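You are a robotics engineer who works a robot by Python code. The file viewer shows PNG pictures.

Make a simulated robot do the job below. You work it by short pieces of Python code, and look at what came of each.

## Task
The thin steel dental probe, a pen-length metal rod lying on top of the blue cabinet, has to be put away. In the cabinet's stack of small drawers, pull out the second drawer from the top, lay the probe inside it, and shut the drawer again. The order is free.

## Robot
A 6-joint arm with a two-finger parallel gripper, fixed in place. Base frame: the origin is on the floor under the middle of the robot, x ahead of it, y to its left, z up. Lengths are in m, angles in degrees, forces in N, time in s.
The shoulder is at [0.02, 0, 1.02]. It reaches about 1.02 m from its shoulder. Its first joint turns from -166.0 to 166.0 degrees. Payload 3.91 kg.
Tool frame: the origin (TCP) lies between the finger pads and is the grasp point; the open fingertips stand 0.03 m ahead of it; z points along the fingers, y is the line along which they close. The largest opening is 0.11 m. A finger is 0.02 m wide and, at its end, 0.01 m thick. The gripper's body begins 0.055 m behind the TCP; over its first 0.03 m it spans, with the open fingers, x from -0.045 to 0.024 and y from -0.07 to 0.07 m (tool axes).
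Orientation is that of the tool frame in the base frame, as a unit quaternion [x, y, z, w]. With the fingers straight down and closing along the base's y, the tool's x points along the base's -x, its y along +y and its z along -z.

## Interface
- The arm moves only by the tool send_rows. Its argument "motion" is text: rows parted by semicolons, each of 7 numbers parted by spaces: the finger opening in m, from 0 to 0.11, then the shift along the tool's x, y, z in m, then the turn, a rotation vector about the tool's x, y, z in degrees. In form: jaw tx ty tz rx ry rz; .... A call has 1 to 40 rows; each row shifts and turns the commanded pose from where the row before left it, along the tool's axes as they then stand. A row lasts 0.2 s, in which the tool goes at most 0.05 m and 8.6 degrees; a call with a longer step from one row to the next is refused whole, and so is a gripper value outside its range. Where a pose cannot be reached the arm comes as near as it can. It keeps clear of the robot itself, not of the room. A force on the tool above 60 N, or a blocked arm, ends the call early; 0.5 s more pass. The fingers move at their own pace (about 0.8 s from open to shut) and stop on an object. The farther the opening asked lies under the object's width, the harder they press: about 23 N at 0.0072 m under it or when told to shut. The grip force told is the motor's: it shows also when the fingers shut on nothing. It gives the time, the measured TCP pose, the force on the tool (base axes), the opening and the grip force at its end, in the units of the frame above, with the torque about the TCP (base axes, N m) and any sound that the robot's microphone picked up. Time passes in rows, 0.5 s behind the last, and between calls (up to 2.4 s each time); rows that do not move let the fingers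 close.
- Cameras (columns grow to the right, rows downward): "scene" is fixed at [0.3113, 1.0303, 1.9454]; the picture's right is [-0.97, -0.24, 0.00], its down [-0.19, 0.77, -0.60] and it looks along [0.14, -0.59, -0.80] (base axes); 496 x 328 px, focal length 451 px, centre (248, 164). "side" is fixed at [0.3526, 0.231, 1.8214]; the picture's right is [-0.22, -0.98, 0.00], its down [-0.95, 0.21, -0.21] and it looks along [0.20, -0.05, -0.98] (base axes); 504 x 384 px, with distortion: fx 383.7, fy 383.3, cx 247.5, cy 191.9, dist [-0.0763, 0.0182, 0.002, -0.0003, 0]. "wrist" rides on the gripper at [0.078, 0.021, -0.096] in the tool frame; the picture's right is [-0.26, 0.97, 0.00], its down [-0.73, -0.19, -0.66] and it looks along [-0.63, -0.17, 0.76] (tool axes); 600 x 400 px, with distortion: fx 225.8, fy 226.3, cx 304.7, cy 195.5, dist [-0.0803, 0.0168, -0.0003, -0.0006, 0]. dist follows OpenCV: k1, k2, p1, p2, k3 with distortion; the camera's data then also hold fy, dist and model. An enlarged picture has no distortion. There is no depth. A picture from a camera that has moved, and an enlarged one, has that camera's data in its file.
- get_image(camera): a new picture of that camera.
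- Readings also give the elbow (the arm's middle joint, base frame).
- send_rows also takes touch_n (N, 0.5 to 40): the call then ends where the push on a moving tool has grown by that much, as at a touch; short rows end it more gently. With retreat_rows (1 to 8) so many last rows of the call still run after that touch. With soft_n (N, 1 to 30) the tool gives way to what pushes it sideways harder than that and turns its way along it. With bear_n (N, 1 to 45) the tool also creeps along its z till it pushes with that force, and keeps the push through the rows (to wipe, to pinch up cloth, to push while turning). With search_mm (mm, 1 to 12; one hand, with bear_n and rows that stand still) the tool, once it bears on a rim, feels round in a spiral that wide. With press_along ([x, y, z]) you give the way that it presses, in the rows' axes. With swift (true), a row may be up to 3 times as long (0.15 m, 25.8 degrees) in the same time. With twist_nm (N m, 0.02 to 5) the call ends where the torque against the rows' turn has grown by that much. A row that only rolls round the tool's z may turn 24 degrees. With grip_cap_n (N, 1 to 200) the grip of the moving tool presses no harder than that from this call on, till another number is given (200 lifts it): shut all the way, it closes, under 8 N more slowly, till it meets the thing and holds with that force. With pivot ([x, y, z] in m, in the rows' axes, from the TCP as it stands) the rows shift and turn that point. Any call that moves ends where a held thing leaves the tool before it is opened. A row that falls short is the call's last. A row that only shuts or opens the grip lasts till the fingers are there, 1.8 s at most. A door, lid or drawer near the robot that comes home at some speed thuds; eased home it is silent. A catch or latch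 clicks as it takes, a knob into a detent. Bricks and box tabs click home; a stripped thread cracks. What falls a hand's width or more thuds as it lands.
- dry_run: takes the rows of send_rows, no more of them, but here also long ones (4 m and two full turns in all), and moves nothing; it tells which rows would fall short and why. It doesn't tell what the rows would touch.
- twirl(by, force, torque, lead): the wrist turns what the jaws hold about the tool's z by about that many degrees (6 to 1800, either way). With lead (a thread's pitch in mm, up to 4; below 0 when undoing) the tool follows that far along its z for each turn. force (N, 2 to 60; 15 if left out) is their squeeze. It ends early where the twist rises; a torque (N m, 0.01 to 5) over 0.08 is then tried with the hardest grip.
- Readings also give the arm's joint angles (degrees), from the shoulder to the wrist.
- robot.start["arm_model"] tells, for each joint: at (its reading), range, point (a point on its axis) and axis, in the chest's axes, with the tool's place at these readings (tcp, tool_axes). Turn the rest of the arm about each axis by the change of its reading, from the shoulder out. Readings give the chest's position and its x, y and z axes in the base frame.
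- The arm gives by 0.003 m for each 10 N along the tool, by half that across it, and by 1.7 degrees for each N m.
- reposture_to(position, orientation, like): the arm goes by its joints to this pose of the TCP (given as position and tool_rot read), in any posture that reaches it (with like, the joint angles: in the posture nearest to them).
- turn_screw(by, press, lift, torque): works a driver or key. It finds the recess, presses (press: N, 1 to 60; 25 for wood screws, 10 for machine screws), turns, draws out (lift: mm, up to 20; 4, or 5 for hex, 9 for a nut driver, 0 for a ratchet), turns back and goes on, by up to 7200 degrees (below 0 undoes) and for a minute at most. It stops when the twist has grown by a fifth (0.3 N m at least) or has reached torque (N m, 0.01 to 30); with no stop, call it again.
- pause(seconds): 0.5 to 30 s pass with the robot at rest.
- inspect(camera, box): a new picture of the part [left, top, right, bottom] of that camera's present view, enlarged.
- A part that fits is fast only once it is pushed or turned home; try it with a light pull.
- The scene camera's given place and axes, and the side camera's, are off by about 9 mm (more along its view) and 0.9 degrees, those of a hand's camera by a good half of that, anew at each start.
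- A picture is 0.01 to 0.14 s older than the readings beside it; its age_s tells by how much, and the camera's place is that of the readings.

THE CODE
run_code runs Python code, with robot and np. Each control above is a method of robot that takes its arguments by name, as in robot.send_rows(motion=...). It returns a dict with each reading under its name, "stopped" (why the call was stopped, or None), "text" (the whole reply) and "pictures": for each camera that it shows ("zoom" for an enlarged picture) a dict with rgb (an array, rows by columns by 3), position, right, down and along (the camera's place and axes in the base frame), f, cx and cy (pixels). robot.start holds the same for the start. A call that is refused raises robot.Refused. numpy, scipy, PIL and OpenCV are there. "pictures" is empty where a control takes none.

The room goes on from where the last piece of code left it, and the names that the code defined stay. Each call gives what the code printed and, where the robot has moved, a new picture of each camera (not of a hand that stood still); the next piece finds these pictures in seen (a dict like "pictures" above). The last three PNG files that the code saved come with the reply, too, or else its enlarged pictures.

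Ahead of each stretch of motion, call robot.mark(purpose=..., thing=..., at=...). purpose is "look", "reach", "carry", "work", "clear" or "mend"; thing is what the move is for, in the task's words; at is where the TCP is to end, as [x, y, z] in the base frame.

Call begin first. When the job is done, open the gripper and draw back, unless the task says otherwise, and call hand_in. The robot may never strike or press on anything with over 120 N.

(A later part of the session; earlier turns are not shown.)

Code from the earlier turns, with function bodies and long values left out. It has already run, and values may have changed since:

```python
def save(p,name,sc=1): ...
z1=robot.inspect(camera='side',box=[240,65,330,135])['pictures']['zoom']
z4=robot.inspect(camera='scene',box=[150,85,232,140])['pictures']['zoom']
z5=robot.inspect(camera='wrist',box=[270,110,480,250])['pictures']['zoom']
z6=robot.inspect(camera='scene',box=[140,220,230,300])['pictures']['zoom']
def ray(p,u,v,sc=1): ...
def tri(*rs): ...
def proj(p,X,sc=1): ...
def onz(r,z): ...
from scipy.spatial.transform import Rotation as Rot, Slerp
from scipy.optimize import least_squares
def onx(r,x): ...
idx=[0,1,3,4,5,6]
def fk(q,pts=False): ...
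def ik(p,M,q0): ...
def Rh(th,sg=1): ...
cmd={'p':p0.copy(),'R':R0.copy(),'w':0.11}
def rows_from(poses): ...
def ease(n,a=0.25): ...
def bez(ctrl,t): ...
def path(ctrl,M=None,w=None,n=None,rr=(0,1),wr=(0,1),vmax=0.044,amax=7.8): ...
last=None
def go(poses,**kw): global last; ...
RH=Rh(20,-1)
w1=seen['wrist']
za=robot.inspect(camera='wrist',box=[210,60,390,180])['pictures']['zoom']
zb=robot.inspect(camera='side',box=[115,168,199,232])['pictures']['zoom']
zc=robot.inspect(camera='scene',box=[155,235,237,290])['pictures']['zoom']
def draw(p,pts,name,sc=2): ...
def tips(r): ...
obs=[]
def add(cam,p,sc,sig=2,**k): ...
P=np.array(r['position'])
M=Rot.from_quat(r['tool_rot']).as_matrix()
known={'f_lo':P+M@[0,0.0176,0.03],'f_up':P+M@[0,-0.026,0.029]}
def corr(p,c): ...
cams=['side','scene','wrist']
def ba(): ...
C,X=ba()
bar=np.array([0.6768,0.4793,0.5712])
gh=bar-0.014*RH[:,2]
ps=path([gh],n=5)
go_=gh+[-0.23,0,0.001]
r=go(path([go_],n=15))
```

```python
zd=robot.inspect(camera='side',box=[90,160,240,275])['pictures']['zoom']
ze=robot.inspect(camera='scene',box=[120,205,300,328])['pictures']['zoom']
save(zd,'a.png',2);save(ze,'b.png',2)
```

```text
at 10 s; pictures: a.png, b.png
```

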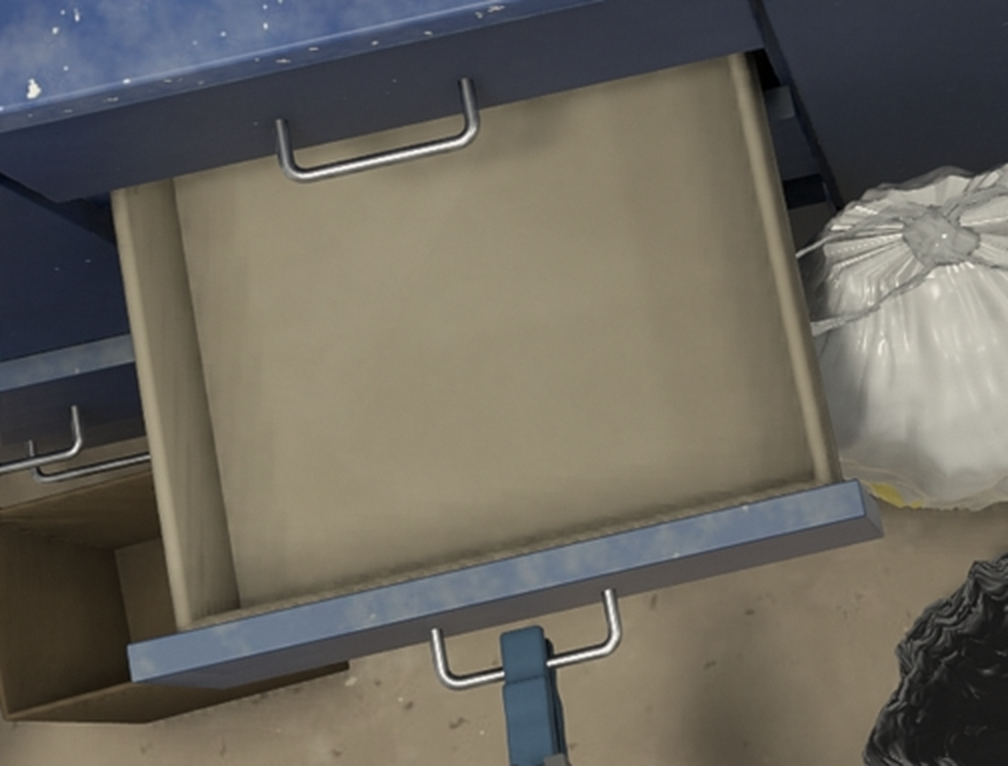

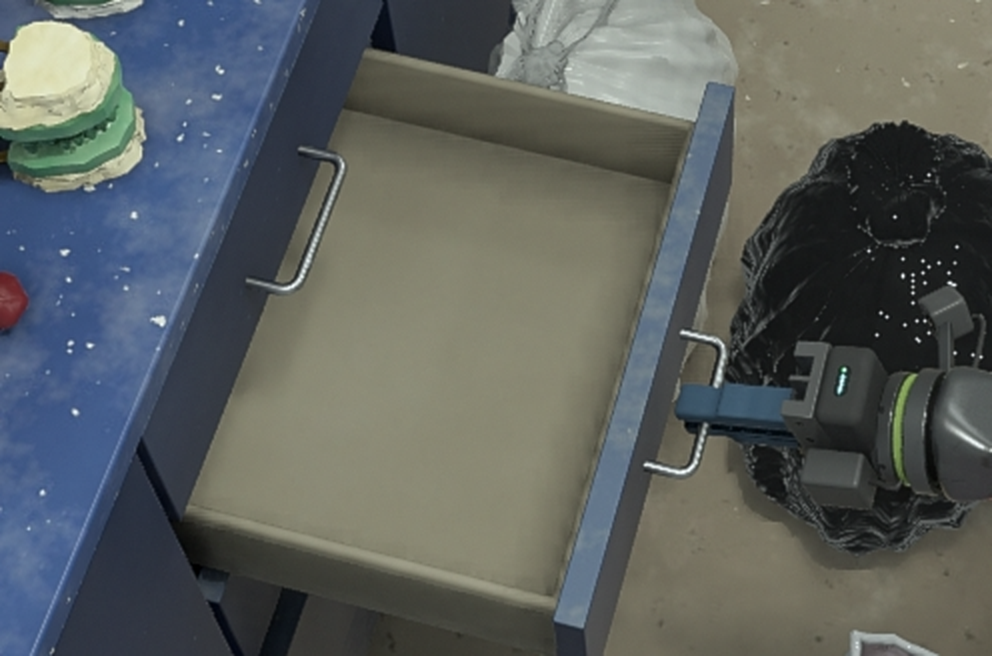

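```python
add('side',zd,2,d1=(858,480),d2=(864,515),d3=(128,646),d4=(132,681),o2a=(608,591),o2b=(436,629))
add('scene',ze,2,d1=(708,83),d2=(735,87),d3=(555,621),d4=(584,627),o2a=(682,333),o2b=(645,466))
C,X=ba()
for k in ('d1','d2','d3','d4','o2a','o2b','h2a','h2b','h1a','butt','neck','tip','s1','s2','s5'):print(k,X[k].round(4))
def ony(r,y):
    o,d=r; return (o+d*(y-o[1])/d[1]).round(4)
cd,ce=corr(zd,C['side']),corr(ze,C['scene'])
print('side top',tri(ray(cd,826,484,2),ray(ce,690,124,2)),tri(ray(cd,183,628,2),ray(ce,553,604,2)))
for z in (0.52,0.53,0.54,0.55): print(z,onz(ray(cd,240,606,2),z),onz(ray(cd,175,181,2),z),onz(ray(ce,670,183,2),z),onz(ray(ce,345,109,2),z))
```

```text
cost 7.545704987772665 worst [('wrist', 'h1a', np.float64(-1.3)), ('wrist', 'h3b', np.float64(-0.7)), ('wrist', 'h1a', np.float64(-0.6)), ('scene', 'f_lo', np.float64(-0.6))]
d1 [0.4931 0.3006 0.6426]
d2 [0.476  0.301  0.6459]
d3 [0.4908 0.6442 0.6446]
d4 [0.4744 0.644  0.6466]
o2a [0.4747 0.4354 0.5727]
o2b [0.475  0.5214 0.5706]
h2a [0.7057 0.4361 0.5713]
h2b [0.7055 0.5226 0.5712]
h1a [0.7057 0.4362 0.6997]
butt [0.8334 0.0031 0.8075]
neck [0.7586 0.0765 0.8062]
tip [0.7253 0.1037 0.8041]
s1 [ 0.7867 -0.0214  0.8021]
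s2 [0.8187 0.0409 0.8024]
s5 [0.7556 0.0599 0.8021]
side top (array([0.499 , 0.3175, 0.6167]), [0.0017, 0.0017]) (array([0.4974, 0.6274, 0.6172]), [0.0006, 0.0006])
0.52 [0.5131 0.6291 0.52  ] [0.7413 0.629  0.52  ] [0.5162 0.3116 0.52  ] [0.7433 0.3129 0.52  ]
0.53 [0.5119 0.6261 0.53  ] [0.7383 0.6259 0.53  ] [0.5147 0.3167 0.53  ] [0.7403 0.3179 0.53  ]
0.54 [0.5106 0.623  0.54  ] [0.7353 0.6229 0.54  ] [0.5133 0.3217 0.54  ] [0.7373 0.323  0.54  ]
0.55 [0.5094 0.62   0.55  ] [0.7323 0.6198 0.55  ] [0.5118 0.3268 0.55  ] [0.7343 0.328  0.55  ]
at 10 s; pictures: none, as the robot has not moved
```

```python
dv=X['butt']-X['neck'];dv[2]=0;dv/=np.linalg.norm(dv)
def Rd(x):
    x=np.array(x,float);z=np.array([0,0,-1.]);return np.c_[x,np.cross(z,x),z]
RP=Rd(dv);gp=X['butt']*0.42+X['neck']*0.58;print(dv,gp)
back=go_+np.array([-0.05,0,0.018])
ps1=[(cmd['p'].copy(),RH,0.03)];keep=dict(cmd);cmd['w']=0.03
ps1+=path([back],n=3)
cmd['p']=back
prep=np.array([gp[0],gp[1],0.875])
ps2=path([[0.36,0.44,0.86],[0.60,0.14,1.04],[gp[0],gp[1],1.03],prep],RP,0.03,rr=(0.03,0.92))
q=np.array([last['joint angles'][i] for i in idx])
for P,M,w in ps2:
    q,e=ik(P,M,q);print(P.round(3),(P+0.03*M[:,2]).round(3),q.round(0),round(e,4))
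cmd.update(keep)
print(robot.dry_run(motion=rows_from(ps1+ps2))['text'])
```

```text
[ 0.71324287 -0.70091698  0.        ] [0.79001641 0.04569505 0.806732  ]
[0.383 0.479 0.598] [0.412 0.479 0.588] [ -70.   89.   74. -103.   65.   72.] 0.0
[0.383 0.477 0.608] [0.411 0.477 0.598] [ -70.   87.   76. -103.   65.   72.] 0.0
[0.382 0.474 0.625] [0.41  0.474 0.614] [ -70.   85.   78. -103.   65.   72.] 0.0
[0.383 0.468 0.647] [0.41  0.468 0.636] [ -70.   81.   83. -104.   62.   71.] 0.0
[0.385 0.458 0.676] [0.413 0.459 0.663] [ -68.   75.   88. -106.   59.   70.] 0.0
[0.392 0.444 0.709] [0.418 0.445 0.695] [ -66.   69.   93. -107.   55.   68.] 0.0
[0.402 0.424 0.745] [0.428 0.426 0.729] [ -63.   62.   99. -109.   49.   64.] 0.0
[0.416 0.402 0.78 ] [0.44  0.405 0.762] [ -59.   55.  103. -111.   43.   58.] 0.0
[0.433 0.378 0.812] [0.456 0.381 0.792] [ -54.   49.  106. -110.   36.   51.] 0.0
[0.453 0.353 0.841] [0.474 0.356 0.82 ] [ -49.   43.  107. -107.   28.   39.] 0.0
[0.474 0.326 0.868] [0.494 0.33  0.845] [-43.  38. 107. -96.  21.  22.] 0.0
[0.498 0.299 0.892] [0.516 0.303 0.868] [-38.  35. 105. -73.  16.  -8.] 0.0
[0.523 0.271 0.914] [0.539 0.275 0.889] [-32.  33. 102. -40.  16. -49.] 0.0
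[0.549 0.243 0.934] [0.564 0.247 0.907] [-27.  32.  98. -17.  22. -78.] 0.0
[0.578 0.215 0.95 ] [0.59  0.218 0.923] [-22.  32.  93.  -6.  30. -95.] 0.0
[0.608 0.186 0.964] [0.618 0.189 0.936] [ -18.   34.   86.   -1.   38. -105.] 0.0
[0.639 0.158 0.974] [0.647 0.161 0.945] [ -14.   37.   79.    2.   47. -113.] 0.0
[0.672 0.13  0.98 ] [0.678 0.132 0.95 ] [ -11.   42.   70.    2.   56. -119.] 0.0
[0.705 0.103 0.979] [0.71  0.104 0.949] [  -8.   47.   60.    2.   64. -123.] 0.0
[0.739 0.078 0.969] [0.741 0.079 0.939] [  -6.   54.   49.    1.   72. -127.] 0.0
[0.764 0.061 0.95 ] [0.765 0.061 0.92 ] [  -5.   61.   39.    0.   79. -130.] 0.0
[0.78  0.051 0.926] [0.78  0.051 0.896] [  -4.   66.   33.    0.   82. -132.] 0.0
[0.787 0.047 0.905] [0.787 0.047 0.875] [  -4.   68.   31.    0.   81. -132.] 0.0
[0.789 0.046 0.888] [0.789 0.046 0.858] [  -3.   70.   31.    0.   80. -132.] 0.0
[0.79  0.046 0.878] [0.79  0.046 0.848] [  -3.   70.   31.    0.   79. -132.] 0.0
[0.79  0.046 0.875] [0.79  0.046 0.845] [  -3.   70.   31.    0.   78. -132.] 0.0
every row is in reach
at 10 s; pictures: scene, wrist, side
```

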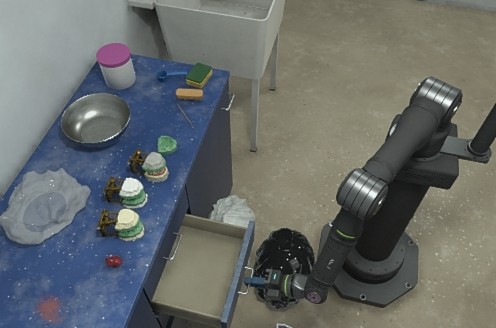

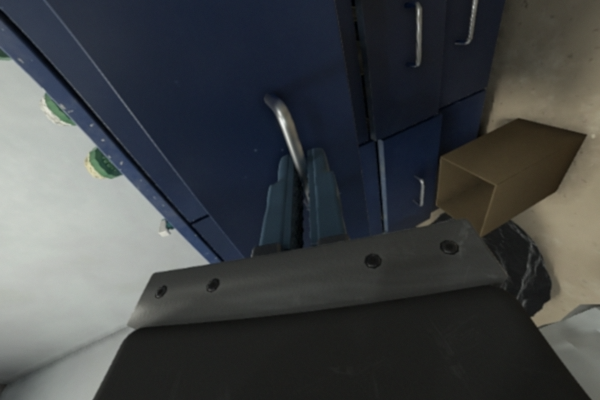

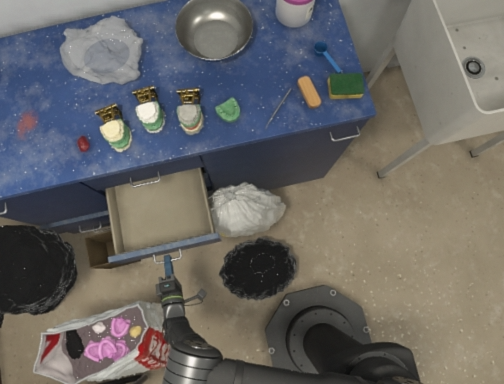

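```python
def check(ps,q=None):
    q=np.array([last['joint angles'][i] for i in idx]) if q is None else q
    for P,M,w in ps:
        q,e=ik(P,M,q);print(P.round(3),(P+0.03*M[:,2]).round(3),q.round(0),round(e,4))
    return q
cmd['p']=back;cmd['w']=0.03
ps2=path([[0.36,0.45,0.88],[0.60,0.14,1.0],[gp[0],gp[1],0.99],prep],RP,0.03,rr=(0.02,0.68))
check(ps2);cmd.update(keep)
```

```text
[0.383 0.479 0.598] [0.412 0.479 0.588] [ -70.   89.   74. -103.   65.   72.] 0.0
[0.383 0.478 0.609] [0.411 0.478 0.599] [ -70.   87.   76. -103.   65.   72.] 0.0
[0.382 0.475 0.626] [0.41  0.475 0.615] [ -70.   84.   79. -103.   63.   71.] 0.0
[0.383 0.469 0.65 ] [0.41  0.47  0.637] [ -69.   79.   84. -105.   60.   70.] 0.0
[0.386 0.46  0.68 ] [0.412 0.462 0.665] [ -67.   73.   89. -106.   55.   67.] 0.0
[0.392 0.446 0.715] [0.417 0.448 0.698] [ -65.   66.   95. -107.   48.   62.] 0.0
[0.404 0.426 0.752] [0.427 0.429 0.733] [ -61.   59.  100. -108.   41.   55.] 0.0
[0.419 0.403 0.785] [0.44  0.406 0.764] [ -56.   52.  103. -105.   32.   44.] 0.0
[0.437 0.377 0.816] [0.456 0.381 0.793] [-51.  46. 104. -95.  24.  27.] 0.0
[0.458 0.351 0.843] [0.474 0.354 0.818] [-45.  41. 104. -72.  18.  -5.] 0.0
[0.481 0.322 0.867] [0.494 0.326 0.841] [-39.  38. 101. -37.  19. -47.] 0.0
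[0.506 0.294 0.889] [0.516 0.297 0.861] [-33.  36.  98. -15.  26. -77.] 0.0
[0.532 0.264 0.907] [0.54  0.267 0.878] [-28.  36.  92.  -5.  35. -94.] 0.0
[0.56  0.235 0.923] [0.565 0.237 0.893] [ -24.   38.   86.   -1.   46. -105.] 0.0
[0.59  0.206 0.936] [0.592 0.207 0.906] [ -20.   41.   78.    0.   56. -113.] 0.0
[0.62  0.176 0.946] [0.62  0.176 0.916] [ -16.   44.   70.    0.   66. -119.] 0.0
[0.652 0.148 0.952] [0.652 0.148 0.922] [ -13.   47.   64.    0.   69. -122.] 0.0
[0.686 0.119 0.955] [0.686 0.119 0.925] [ -10.   50.   57.    0.   72. -125.] 0.0
[0.72  0.093 0.951] [0.72  0.093 0.921] [  -8.   55.   50.    0.   75. -128.] 0.0
[0.749 0.071 0.941] [0.749 0.071 0.911] [  -6.   60.   42.    0.   78. -130.] 0.0
[0.772 0.056 0.924] [0.772 0.056 0.894] [  -4.   64.   36.    0.   80. -131.] 0.0
[0.784 0.049 0.905] [0.784 0.049 0.875] [  -4.   68.   32.    0.   80. -132.] 0.0
[0.789 0.046 0.889] [0.789 0.046 0.859] [  -3.   69.   31.    0.   80. -132.] 0.0
[0.79  0.046 0.878] [0.79  0.046 0.848] [  -3.   70.   31.    0.   79. -132.] 0.0
[0.79  0.046 0.875] [0.79  0.046 0.845] [  -3.   70.   31.    0.   78. -132.] 0.0
at 10 s; pictures: none, as the robot has not moved
```

```python
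def score(ps,q=None):
    q=np.array([last['joint angles'][i] for i in idx]) if q is None else q;Q=[]
    for P,M,w in ps:
        q,e=ik(P,M,q);Q.append(q)
    Q=np.array(Q);return len(ps),abs(np.diff(Q,axis=0)).max().round(1),abs(Q[:,4]).min().round(1),round(sum(np.linalg.norm(a[0]-b[0]) for a,b in zip(ps,ps[1:])),3)
cmd['p']=back;cmd['w']=0.03
for c1,c2 in (([0.36,0.48,0.92],[0.55,0.25,1.0]),([0.36,0.48,0.98],[0.55,0.3,1.0]),([0.36,0.48,0.85],[0.55,0.35,1.0])):
    for rr in ((0.02,0.55),(0.02,0.7),(0.02,0.9),(0.15,0.9)):
        print(c1,c2,rr,score(path([c1,c2,[gp[0],gp[1],1.0],prep],RP,0.03,rr=rr)))
cmd.update(keep)
```

```text
[0.36, 0.48, 0.92] [0.55, 0.25, 1.0] (0.02, 0.55) (27, np.float64(35.0), np.float64(22.2), np.float64(0.845))
[0.36, 0.48, 0.92] [0.55, 0.25, 1.0] (0.02, 0.7) (26, np.float64(32.7), np.float64(21.8), np.float64(0.844))
[0.36, 0.48, 0.92] [0.55, 0.25, 1.0] (0.02, 0.9) (26, np.float64(30.4), np.float64(20.0), np.float64(0.844))
[0.36, 0.48, 0.92] [0.55, 0.25, 1.0] (0.15, 0.9) (26, np.float64(34.8), np.float64(18.4), np.float64(0.844))
[0.36, 0.48, 0.98] [0.55, 0.3, 1.0] (0.02, 0.55) (27, np.float64(33.5), np.float64(25.0), np.float64(0.869))
[0.36, 0.48, 0.98] [0.55, 0.3, 1.0] (0.02, 0.7) (27, np.float64(28.1), np.float64(24.6), np.float64(0.869))
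[0.36, 0.48, 0.98] [0.55, 0.3, 1.0] (0.02, 0.9) (27, np.float64(26.2), np.float64(23.4), np.float64(0.869))
[0.36, 0.48, 0.98] [0.55, 0.3, 1.0] (0.15, 0.9) (27, np.float64(30.5), np.float64(22.0), np.float64(0.869))
[0.36, 0.48, 0.85] [0.55, 0.35, 1.0] (0.02, 0.55) (27, np.float64(35.6), np.float64(22.2), np.float64(0.829))
[0.36, 0.48, 0.85] [0.55, 0.35, 1.0] (0.02, 0.7) (26, np.float64(32.8), np.float64(21.9), np.float64(0.829))
[0.36, 0.48, 0.85] [0.55, 0.35, 1.0] (0.02, 0.9) (26, np.float64(29.4), np.float64(20.2), np.float64(0.829))
[0.36, 0.48, 0.85] [0.55, 0.35, 1.0] (0.15, 0.9) (26, np.float64(33.2), np.float64(18.7), np.float64(0.829))
at 10 s; pictures: none, as the robot has not moved
```

```python
robot.mark(purpose='clear',thing='handle of the second drawer from the top',at=back.tolist())
r=go(ps1)
if not r['stopped']:
    robot.mark(purpose='reach',thing='dental probe',at=[gp[0],gp[1],0.832])
    r=go(path([[0.36,0.48,0.98],[0.55,0.3,1.0],[gp[0],gp[1],1.0],prep],RP,0.03,rr=(0.02,0.88)))
```

```text
time: 12.6
position: [0.3839, 0.4788, 0.5947]
tool_rot: [-0.578, 0.581, -0.404, 0.407]
contact_force: [1.0, -0.1, 0.2]
wrist_torque: [-0.04, -0.03, 0.0]
width: 0.0302
gripper_force: 0.1
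joint angles: [-70.3, 89.1, 0.0, 73.8, -103.0, 65.1, 72.5]
elbow: [0.1596, 0.3944, 1.0563]
joints allow a turn about the tool's z of: [100.0, -240.0]
chest position: [0.0019, -0.0006, 1.0204]
chest axes: [[1.0, -0.0001, -0.0001], [0.0001, 1.0, 0.0], [0.0001, 0.0, 1.0]]
time: 18.2
position: [0.79, 0.0456, 0.8752]
tool_rot: [0.926, -0.378, -0.001, -0.001]
contact_force: [0.6, -1.4, -0.4]
wrist_torque: [0.03, -0.02, 0.01]
width: 0.0302
gripper_force: 0.0
joint angles: [-3.4, 70.5, 0.0, 30.9, 0.0, 78.7, -132.1]
elbow: [0.4078, 0.0215, 1.1855]
joints allow a turn about the tool's z of: [300.0, -40.0]
chest position: [0.0018, -0.0006, 1.0204]
chest axes: [[1.0, 0.0, 0.0], [0.0, 1.0, 0.0], [0.0, 0.0, 1.0]]
at 18 s; pictures: scene, wrist, side
```

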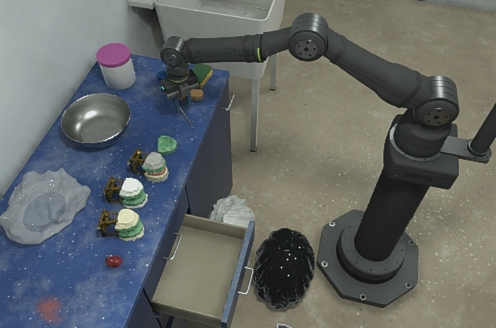

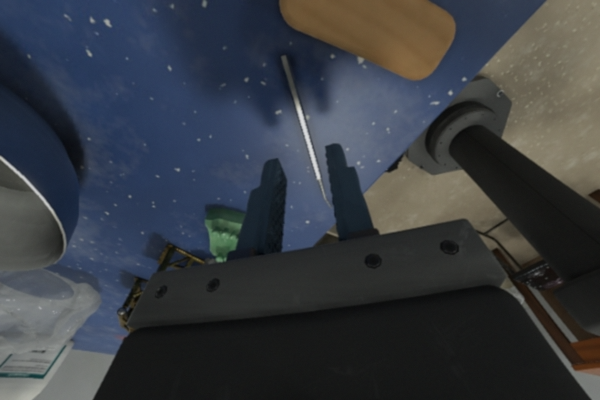

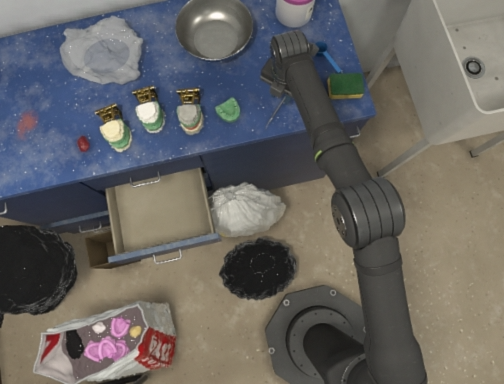

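```python
w2=seen['wrist']
zf=robot.inspect(camera='wrist',box=[170,40,440,220])['pictures']['zoom']
zg=robot.inspect(camera='scene',box=[145,80,227,135])['pictures']['zoom']
zh=robot.inspect(camera='side',box=[240,68,324,132])['pictures']['zoom']
pts=tips(r)+[X[k] for k in ('butt','neck','tip','s1','s2','s3','s4','s5','s6','s7')]
draw(corr(zf,C['wrist']),pts,'a.png');draw(corr(zg,C['scene']),pts,'b.png');draw(corr(zh,C['side']),pts,'c.png')
for k in ('butt','neck','tip','s1','s2','s3','s4','s5','s6','s7'):print(k,proj(corr(zf,C['wrist']),X[k],2).round())
```

```text
butt [478.  91.]
neck [641. 621.]
tip [696. 743.]
s1 [819. 101.]
s2 [464. 343.]
s3 [596. 804.]
s4 [461. 598.]
s5 [693. 562.]
s6 [320. 194.]
s7 [ 109. -172.]
at 18 s; pictures: a.png, b.png, c.png
```

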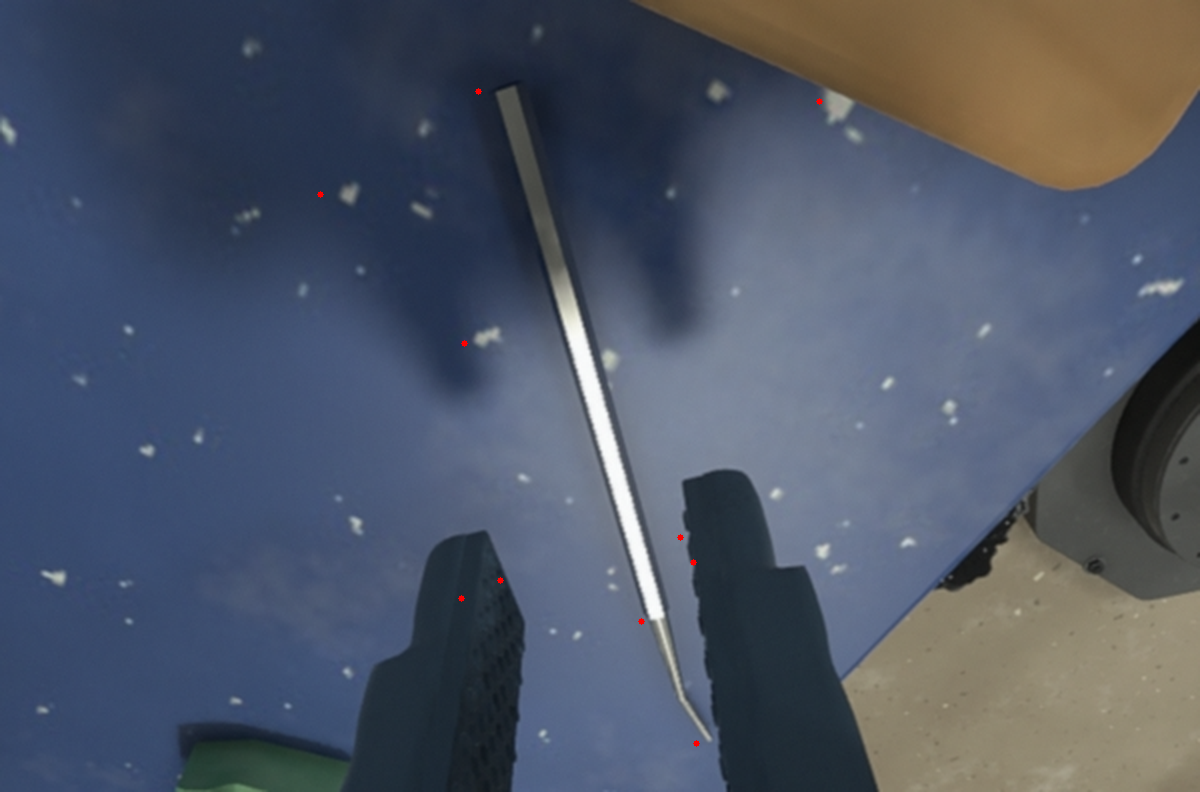

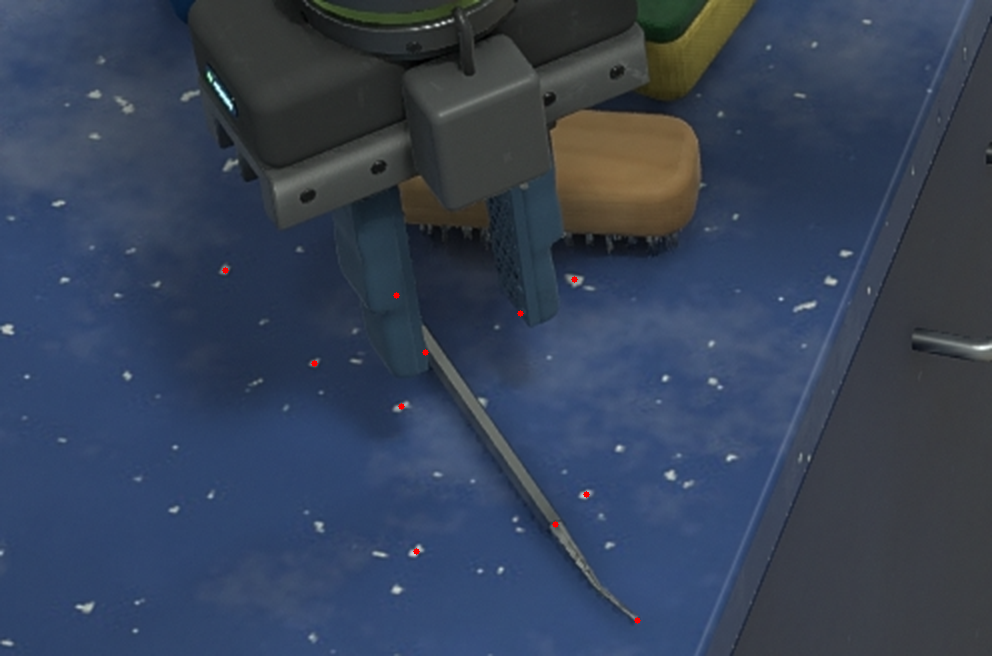

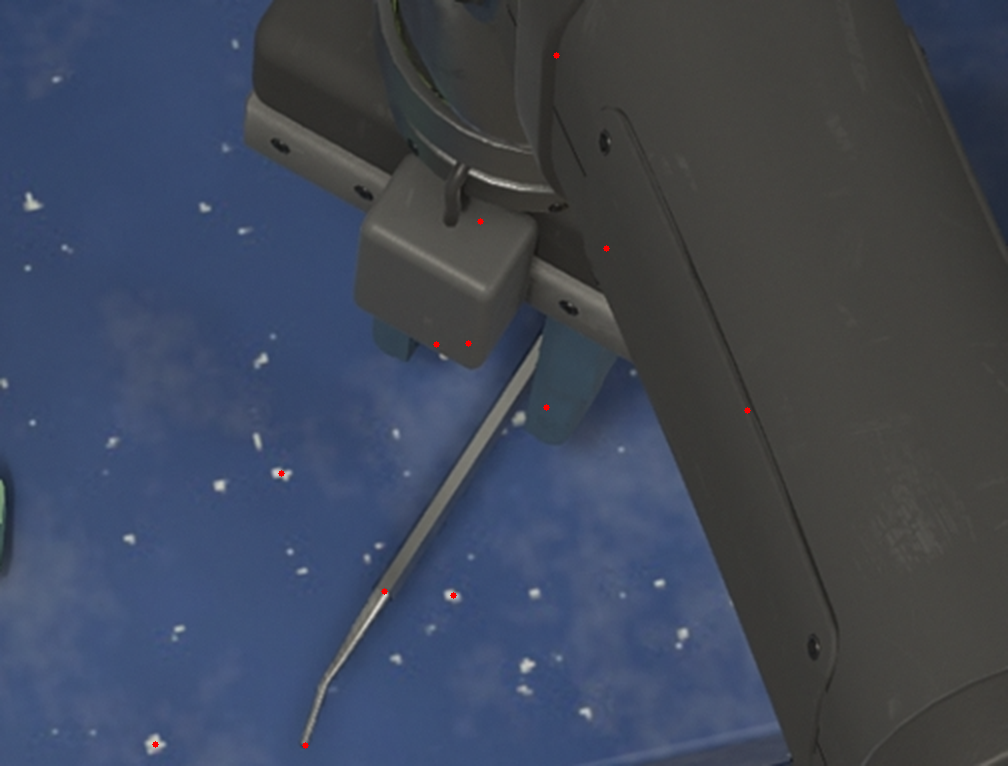

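```python
P=np.array(r['position']);M=Rot.from_quat(r['tool_rot']).as_matrix()
add('wrist',zf,2,3,butt=(508,88),neck=(657,619),tip=(710,740),s1=(838,104),s2=(487,336),s6=(350,193),s8=(1161,288),s9=(949,408),s10=(356,524),s11=(54,577),s12=(822,551))
add('side',z1,2,2,s8=(783,644),s9=(634,613),s10=(246,437),s11=(13,384),s12=(492,642))
add('scene',z4,2,2,s8=(745,246),s9=(653,322),s10=(259,467),s11=(26,547),s12=(611,415))
# fingertip inner edge centres
known['gA']=P+M@[0,-0.0151,0.03];known['gB']=P+M@[0,0.0151,0.03]
add('wrist',zf,2,5,gA=(505,577),gB=(689,528))
add('scene',zg,2,4,gB=(513,307),gA=(412,353))
C,X=ba()
for k in C:print(k,C[k].round(4))
for k in X:
    if k[0] in 'sbnt':print(k,X[k].round(4),(M.T@(X[k]-P)).round(4))
```

```text
cost 137.6302803733809 worst [('side', 's11', np.float64(-75.9)), ('side', 's10', np.float64(-34.7)), ('scene', 's11', np.float64(10.2)), ('side', 's11', np.float64(6.1))]
side [-0.0008  0.0027  0.0037 -0.0018 -0.0057  0.0048]
scene [-0.0024  0.     -0.0027 -0.0004 -0.0035 -0.0049]
wrist [-0.0006 -0.0008 -0.0044 -0.0037  0.0018  0.0084]
butt [0.8305 0.0015 0.8057] [0.06   0.0032 0.0693]
neck [0.7559 0.0757 0.8054] [-0.0453  0.0024  0.07  ]
s1 [ 0.7838 -0.0224  0.8005] [0.0433 0.053  0.0745]
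s10 [0.8226 0.0904 0.7996] [-0.0079 -0.0548  0.0757]
s11 [0.8758 0.1395 0.7971] [-0.0043 -0.127   0.0782]
s12 [0.7318 0.0454 0.8   ] [-0.0412  0.0409  0.0753]
s2 [0.8162 0.0394 0.8005] [ 0.0233 -0.0138  0.0746]
s3 [0.7324 0.1375 0.8002] [-0.1052 -0.0253  0.0753]
s4 [0.7931 0.092  0.8008] [-0.0301 -0.0352  0.0745]
s5 [0.7532 0.0587 0.8003] [-0.0353  0.0165  0.075 ]
s6 [0.8467 0.0291 0.8008] [ 0.0522 -0.0277  0.0743]
s7 [ 8.861e-01 -5.000e-04  8.005e-01] [ 0.1011 -0.0342  0.0744]
s8 [ 0.7142 -0.0293  0.7996] [-0.0015  0.1066  0.0755]
s9 [0.7313 0.0069 0.7998] [-0.0147  0.0688  0.0754]
tip [0.7227 0.103  0.8032] [-0.088   0.0061  0.0722]
at 18 s; pictures: none, as the robot has not moved
```

```python
obs[:]=[o for o in obs if not(o[0]=='side' and o[5] in('s10','s11'))]
C,X=ba()
print([X[k].round(4) for k in('butt','neck','s1','s2','s5','s9')])
gp=X['butt']*0.42+X['neck']*0.58
dv=X['butt']-X['neck'];dv[2]=0;dv/=np.linalg.norm(dv);RP=Rd(dv);print(gp,dv)
robot.mark(purpose='reach',thing='dental probe',at=[gp[0],gp[1],0.831])
r=go(path([[gp[0],gp[1],0.855],[gp[0],gp[1],0.835]],RP,0.024,n=4))
if not r['stopped']:
    r=go([(np.array([gp[0],gp[1],z]),RP,0.024) for z in np.arange(0.834,0.8265,-0.001)],touch_n=2.5)
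```

```text
cost 10.634849046296681 worst [('wrist', 'h1a', np.float64(-1.3)), ('wrist', 'h3b', np.float64(-0.9)), ('wrist', 'h3b', np.float64(-0.7)), ('scene', 'gB', np.float64(-0.7))]
[array([0.8305, 0.0013, 0.8053]), array([0.7558, 0.0757, 0.8053]), array([ 0.7836, -0.0225,  0.8004]), array([0.8161, 0.0392, 0.8002]), array([0.7528, 0.0588, 0.8006]), array([0.7311, 0.007 , 0.7999])]
[0.78716928 0.04445591 0.80525632] [ 0.70822882 -0.70598296  0.        ]
time: 19.3
position: [0.7861, 0.0453, 0.8342]
tool_rot: [0.924, -0.383, 0.0, 0.0]
contact_force: [-0.3, 1.0, -0.6]
wrist_torque: [0.03, -0.01, 0.0]
width: 0.0239
gripper_force: 0.1
joint angles: [-3.4, 72.4, 0.0, 33.1, 0.0, 74.7, -131.6]
elbow: [0.4108, 0.0229, 1.1743]
joints allow a turn about the tool's z of: [300.0, -40.0]
chest position: [0.0018, -0.0006, 1.0204]
chest axes: [[1.0, 0.0, 0.0], [0.0, 1.0, 0.0], [0.0, 0.0, 1.0]]
time: 21.4
position: [0.7878, 0.0442, 0.8296]
tool_rot: [0.924, -0.383, 0.0, -0.001]
contact_force: [0.3, 0.5, 0.6]
wrist_torque: [0.02, 0.0, -0.02]
width: 0.0239
gripper_force: 0.1
joint angles: [-3.3, 72.8, 0.0, 33.1, 0.0, 74.3, -131.7]
elbow: [0.4127, 0.025, 1.1725]
joints allow a turn about the tool's z of: [300.0, -40.0]
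chest position: [0.0018, -0.0006, 1.0204]
chest axes: [[1.0, 0.0, 0.0], [0.0, 1.0, 0.0], [0.0, 0.0, 1.0]]
stopped in row 8: the force on the tool changed by as much as was asked; the commanded pose now lies on the row's line, as far along as the tool got
at 21 s; pictures: scene, wrist, side
```

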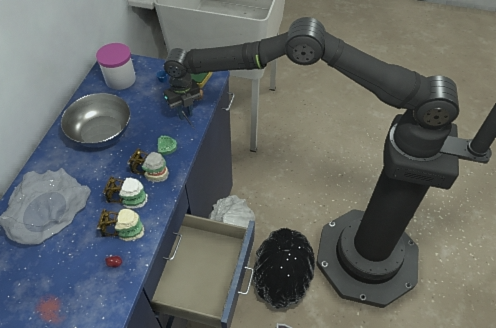

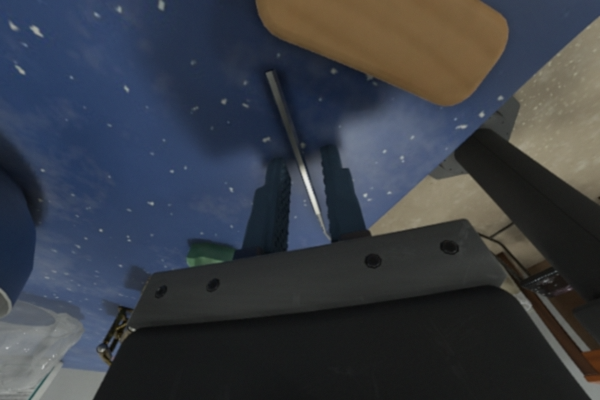

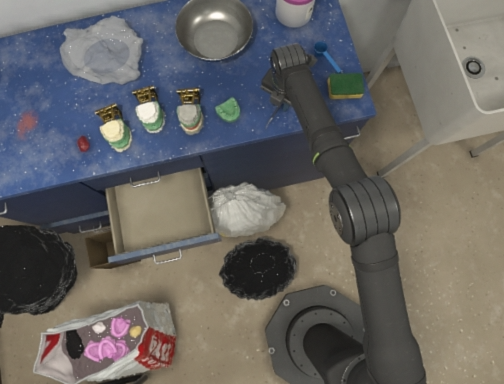

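```python
r=go([(cmd['p'].copy(),cmd['R'].copy(),0.0)])
zi=robot.inspect(camera='wrist',box=[190,60,430,220])['pictures']['zoom']
zj=robot.inspect(camera='scene',box=[145,85,227,140])['pictures']['zoom']
```

```text
time: 22.2
position: [0.7878, 0.0442, 0.8297]
tool_rot: [0.924, -0.383, 0.0, -0.001]
contact_force: [-1.3, 0.0, 0.1]
mean force: [-0.22, -0.01, 0.3]
wrist_torque: [0.02, -0.03, 0.02]
width: 0.0045
gripper_force: 22.8
joint angles: [-3.3, 72.8, 0.0, 33.1, 0.1, 74.3, -131.7]
elbow: [0.4127, 0.025, 1.1725]
joints allow a turn about the tool's z of: [300.0, -40.0]
chest position: [0.0018, -0.0006, 1.0204]
chest axes: [[1.0, 0.0, 0.0], [0.0, 1.0, 0.0], [0.0, 0.0, 1.0]]
at 22 s; pictures: scene, wrist, side, 034_zoom.png, 035_zoom.png
```

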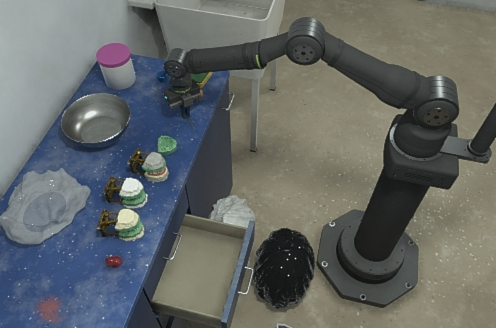

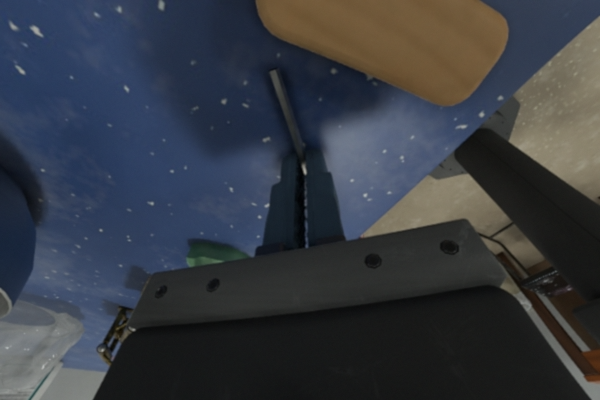

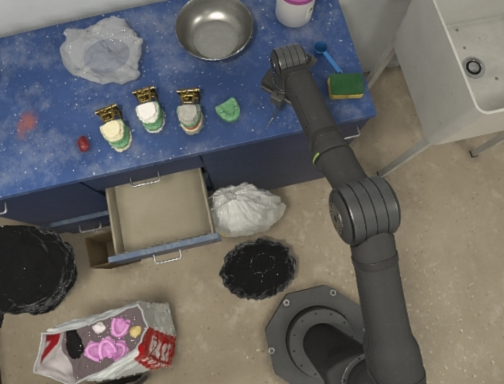

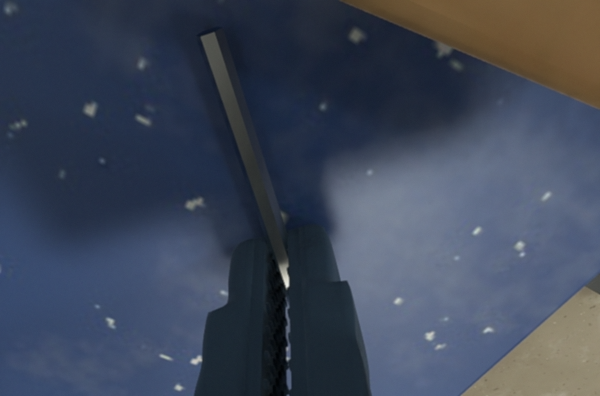

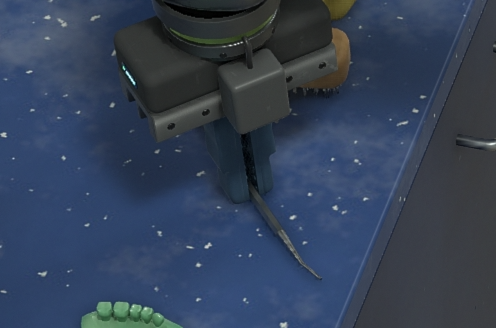

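```python
RD=Rd([0,-1,0]);pl=np.array([0.583,0.46,0.60]);c=cmd['p']
ps=path([[c[0],c[1],0.95],[0.66,0.05,0.98],[0.52,0.25,0.93],[0.58,0.46,0.90],[0.583,0.46,0.80],pl],RD,0.0,rr=(0.15,0.72),vmax=0.04)
check(ps);print(len(ps))
print([ (P+M@[-0.09,0,0.03]).round(3).tolist() for P,M,w in ps[:14]])
```

```text
[0.788 0.044 0.833] [0.788 0.044 0.803] [  -3.   73.   33.    0.   74. -132.] 0.0
[0.787 0.044 0.842] [0.787 0.044 0.812] [  -3.   72.   33.    0.   75. -132.] 0.0
[0.785 0.045 0.857] [0.785 0.045 0.827] [  -3.   70.   34.    0.   76. -132.] 0.0
[0.778 0.046 0.877] [0.778 0.046 0.847] [  -3.   68.   36.    0.   76. -132.] 0.0
[0.763 0.052 0.899] [0.763 0.052 0.869] [  -4.   64.   40.    0.   76. -131.] 0.0
[0.739 0.064 0.919] [0.739 0.065 0.889] [  -5.   59.   47.    0.   74. -130.] 0.0
[0.709 0.087 0.932] [0.709 0.087 0.902] [  -7.   54.   54.    0.   72. -125.] 0.0
[0.681 0.114 0.937] [0.681 0.114 0.907] [ -10.   51.   60.    0.   70. -118.] 0.0
[0.657 0.146 0.937] [0.657 0.146 0.907] [ -13.   48.   64.    0.   68. -111.] 0.0
[0.636 0.179 0.934] [0.636 0.179 0.904] [ -16.   47.   67.    0.   66. -103.] 0.0
[0.618 0.214 0.928] [0.618 0.214 0.898] [-20.  47.  68.   0.  65. -96.] 0.0
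[0.604 0.25  0.918] [0.604 0.25  0.888] [-23.  47.  69.   0.  64. -88.] 0.0
[0.593 0.286 0.906] [0.593 0.286 0.876] [-27.  49.  68.   0.  63. -81.] 0.0
[0.585 0.322 0.891] [0.585 0.322 0.861] [-30.  51.  66.   0.  63. -74.] 0.0
[0.58  0.357 0.872] [0.58  0.357 0.842] [-33.  54.  63.   0.  62. -67.] 0.0
[0.577 0.388 0.849] [0.577 0.389 0.819] [-35.  58.  60.   0.  62. -60.] 0.0
[0.577 0.416 0.82 ] [0.577 0.416 0.79 ] [-37.  62.  56.   0.  61. -54.] 0.0
[0.579 0.436 0.785] [0.579 0.436 0.755] [-38.  67.  52.   0.  61. -52.] 0.0
[0.58  0.449 0.748] [0.58  0.449 0.718] [-39.  71.  49.   0.  59. -51.] 0.0
[0.582 0.456 0.71 ] [0.582 0.456 0.68 ] [-39.  76.  46.   0.  58. -51.] 0.0
[0.583 0.459 0.676] [0.583 0.459 0.646] [-39.  80.  44.   0.  57. -51.] 0.0
[0.583 0.46  0.649] [0.583 0.46  0.619] [-39.  83.  42.   0.  56. -51.] 0.0
[0.583 0.46  0.627] [0.583 0.46  0.597] [-39.  85.  40.   0.  55. -51.] 0.0
[0.583 0.46  0.612] [0.583 0.46  0.582] [-39.  87.  38.   0.  55. -51.] 0.0
[0.583 0.46  0.603] [0.583 0.46  0.573] [-39.  88.  37.   0.  55. -51.] 0.0
[0.583 0.46  0.6  ] [0.583 0.46  0.57 ] [-39.  88.  37.   0.  54. -51.] 0.0
26
[[0.724, 0.108, 0.803], [0.724, 0.108, 0.812], [0.721, 0.108, 0.827], [0.714, 0.11, 0.847], [0.699, 0.115, 0.87], [0.675, 0.128, 0.889], [0.649, 0.154, 0.902], [0.627, 0.186, 0.907], [0.607, 0.221, 0.908], [0.592, 0.258, 0.904], [0.58, 0.296, 0.898], [0.571, 0.334, 0.888], [0.566, 0.372, 0.876], [0.564, 0.41, 0.861]]
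at 22 s; pictures: none, as the robot has not moved
```

```python
robot.mark(purpose='carry',thing='dental probe',at=[0.583,0.46,0.571])
r=go(ps)
zi2=robot.inspect(camera='wrist',box=[190,60,430,220])['pictures']['zoom']
zj2=robot.inspect(camera='scene',box=[120,205,300,328])['pictures']['zoom']
```

```text
time: 27.7
position: [0.5803, 0.4599, 0.5995]
tool_rot: [0.709, -0.705, 0.001, 0.003]
contact_force: [-0.3, -0.7, -0.4]
wrist_torque: [-0.01, 0.0, -0.02]
width: 0.0045
gripper_force: 23.2
joint angles: [-39.4, 88.3, 0.0, 37.4, -0.1, 54.6, -50.9]
elbow: [0.3422, 0.268, 1.0608]
joints allow a turn about the tool's z of: [220.0, -120.0]
chest position: [0.0018, -0.0006, 1.0204]
chest axes: [[1.0, 0.0, 0.0], [0.0, 1.0, 0.0], [0.0, 0.0, 1.0]]
at 28 s; pictures: scene, wrist, side, 038_zoom.png, 039_zoom.png
```

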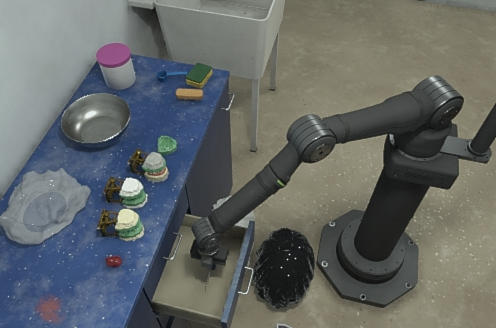

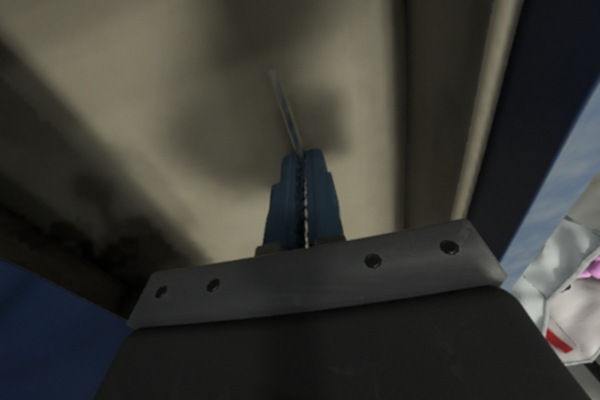

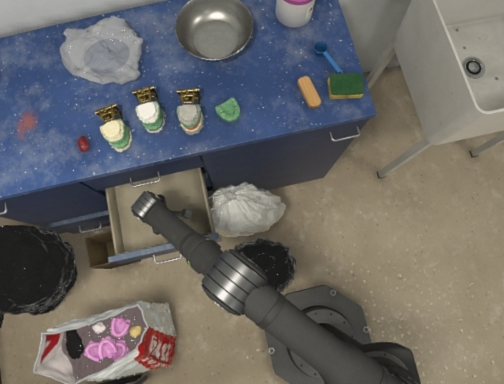

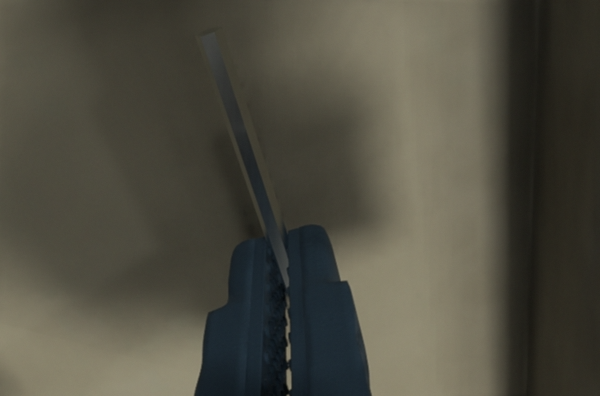

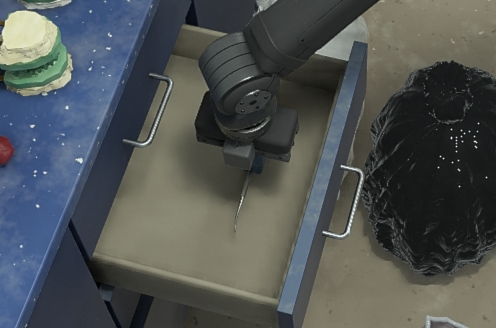

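```python
zs=[0.596,0.591,0.586,0.582,0.579]+list(np.arange(0.577,0.548,-0.0018))
r=go([(np.array([0.583,0.46,z]),RD,0.0) for z in zs],touch_n=2.5)
zi2=robot.inspect(camera='wrist',box=[190,60,430,220])['pictures']['zoom']
zj2=robot.inspect(camera='scene',box=[150,235,270,315])['pictures']['zoom']
```

```text
time: 30.6
position: [0.5819, 0.4605, 0.5695]
tool_rot: [0.709, -0.705, 0.001, 0.002]
contact_force: [0.3, -1.1, 1.0]
wrist_torque: [0.02, 0.02, 0.0]
width: 0.0045
gripper_force: 22.6
joint angles: [-39.4, 92.2, 0.0, 33.9, -0.1, 54.2, -50.9]
elbow: [0.3442, 0.2699, 1.034]
joints allow a turn about the tool's z of: [220.0, -120.0]
chest position: [0.0018, -0.0006, 1.0204]
chest axes: [[1.0, 0.0, 0.0], [0.0, 1.0, 0.0], [0.0, 0.0, 1.0]]
stopped in row 12: the force on the tool changed by as much as was asked; the commanded pose now lies on the row's line, as far along as the tool got
at 31 s; pictures: scene, wrist, side, 042_zoom.png, 043_zoom.png
```

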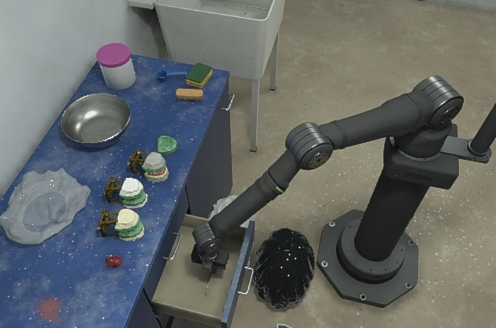

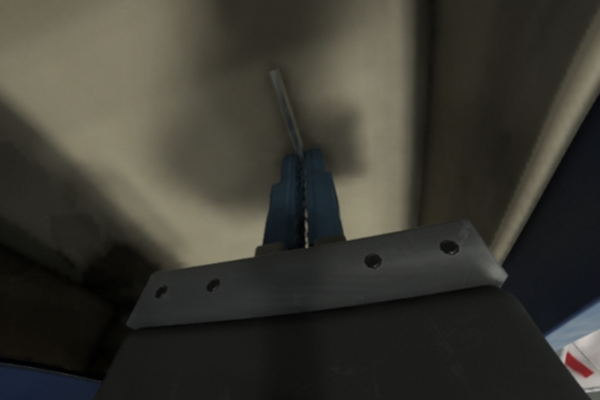

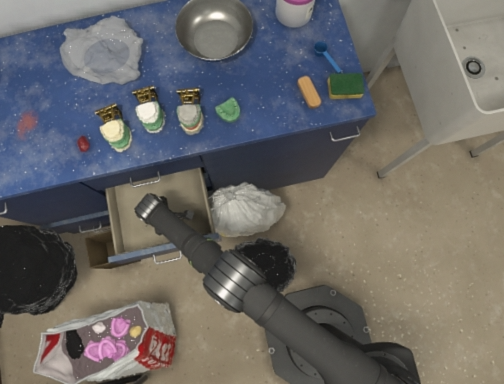

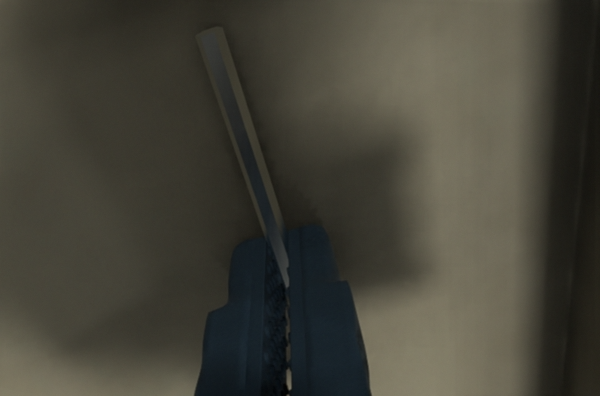

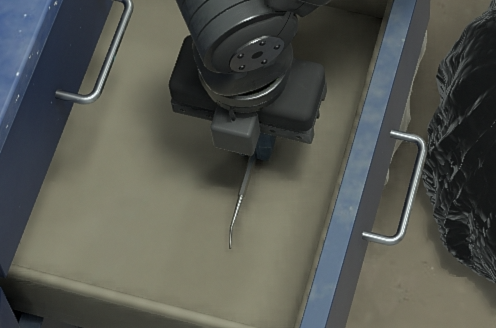

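```python
up=np.array([0.575,0.462,0.70])
robot.mark(purpose='clear',thing='dental probe',at=up.tolist())
ps=[(cmd['p'].copy(),cmd['R'].copy(),0.03)];cmd['w']=0.03
ps+=path([[0.583,0.4605,0.66],up],RD,0.03,n=5)
r=go(ps)
zj2=robot.inspect(camera='scene',box=[120,205,300,328])['pictures']['zoom']
ce=corr(zj2,C['scene']);print(proj(ce,X['o2a']),proj(ce,X['o2b']))
gin=np.array([0.4338,0.4793,0.577])
ps=path([[0.54,0.47,0.79],[0.36,0.479,0.80],[0.29,0.479,0.63],gin-0.07*RH[:,2],gin],RH,0.034,rr=(0.06,0.78),vmax=0.04)
check(ps);print(score(ps))
```

```text
time: 32.7
position: [0.5744, 0.461, 0.7001]
tool_rot: [0.707, -0.707, 0.001, 0.002]
contact_force: [0.5, 0.3, 0.2]
wrist_torque: [-0.02, -0.01, 0.0]
width: 0.0305
gripper_force: 0.0
joint angles: [-39.8, 76.6, 0.0, 46.3, -0.1, 57.3, -50.1]
elbow: [0.3291, 0.2578, 1.1457]
joints allow a turn about the tool's z of: [220.0, -120.0]
chest position: [0.0018, -0.0006, 1.0204]
chest axes: [[1.0, 0.0, 0.0], [0.0, 1.0, 0.0], [0.0, 0.0, 1.0]]
[341.1948249  166.34832917] [322.46885182 232.80193922]
[0.574 0.462 0.703] [0.574 0.462 0.673] [-40.  76.  46.   0.  57. -50.] 0.0
[0.568 0.463 0.713] [0.568 0.463 0.683] [-40.  75.  48.   0.  57. -50.] 0.0
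[0.556 0.465 0.728] [0.557 0.465 0.698] [-41.  72.  53.  -2.  54. -48.] 0.0
[0.535 0.467 0.743] [0.539 0.467 0.713] [-44.  67.  61.  -8.  46. -41.] 0.0
[0.505 0.469 0.752] [0.513 0.469 0.724] [-48.  63.  70. -19.  38. -28.] 0.0
[0.473 0.472 0.754] [0.485 0.472 0.727] [-52.  60.  77. -36.  33. -10.] 0.0
[0.442 0.474 0.748] [0.457 0.474 0.723] [-56.  60.  83. -56.  32.  13.] 0.0
[0.413 0.475 0.735] [0.431 0.475 0.712] [-61.  61.  86. -74.  35.  35.] 0.0
[0.387 0.477 0.716] [0.409 0.477 0.695] [-65.  65.  88. -86.  41.  51.] 0.0
[0.368 0.478 0.691] [0.392 0.478 0.673] [-69.  70.  87. -93.  49.  62.] 0.0
[0.358 0.478 0.661] [0.384 0.478 0.647] [-72.  77.  84. -97.  58.  69.] 0.0
[0.362 0.479 0.629] [0.39  0.479 0.619] [ -73.   84.   79. -101.   65.   72.] 0.0
[0.381 0.479 0.604] [0.409 0.479 0.594] [ -71.   88.   75. -103.   65.   72.] 0.0
[0.403 0.479 0.59 ] [0.431 0.479 0.58 ] [ -68.   90.   72. -104.   64.   71.] 0.0
[0.42  0.479 0.582] [0.448 0.479 0.572] [ -67.   91.   70. -106.   64.   71.] 0.0
[0.43  0.479 0.578] [0.458 0.479 0.568] [ -66.   92.   68. -106.   63.   70.] 0.0
[0.434 0.479 0.577] [0.462 0.479 0.567] [ -65.   92.   68. -107.   63.   70.] 0.0
(17, np.float64(23.0), np.float64(31.6), np.float64(0.402))
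at 33 s; pictures: scene, wrist, side, 046_zoom.png
```

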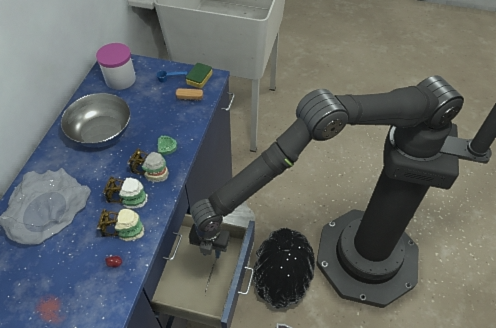

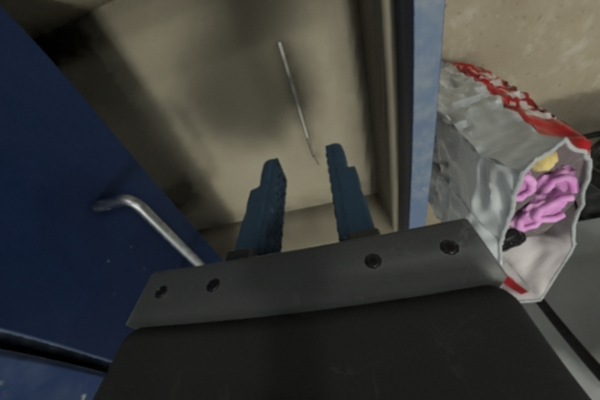

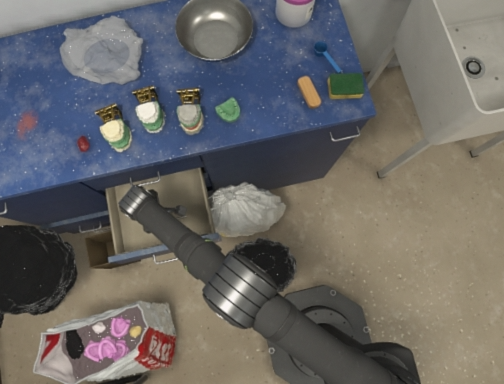

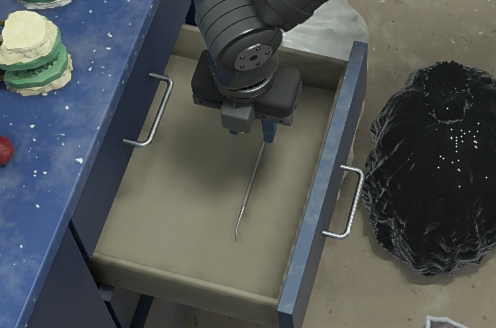

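```python
robot.mark(purpose='reach',thing='handle of the second drawer from the top',at=gin.tolist())
r=go(ps+[(gin,RH,0.0)])
zj2=robot.inspect(camera='scene',box=[120,205,300,328])['pictures']['zoom']
```

```text
time: 37.1
position: [0.4337, 0.4785, 0.5781]
tool_rot: [-0.578, 0.58, -0.406, 0.405]
contact_force: [0.1, -0.1, 0.3]
wrist_torque: [0.07, -0.01, 0.02]
width: 0.0069
gripper_force: 23.3
joint angles: [-65.3, 92.2, 0.0, 68.0, -106.3, 63.0, 69.8]
elbow: [0.1952, 0.3816, 1.0313]
joints allow a turn about the tool's z of: [100.0, -240.0]
chest position: [0.0018, -0.0006, 1.0204]
chest axes: [[1.0, 0.0, 0.0], [0.0, 1.0, 0.0], [0.0, 0.0, 1.0]]
at 37 s; pictures: scene, wrist, side, 049_zoom.png
```

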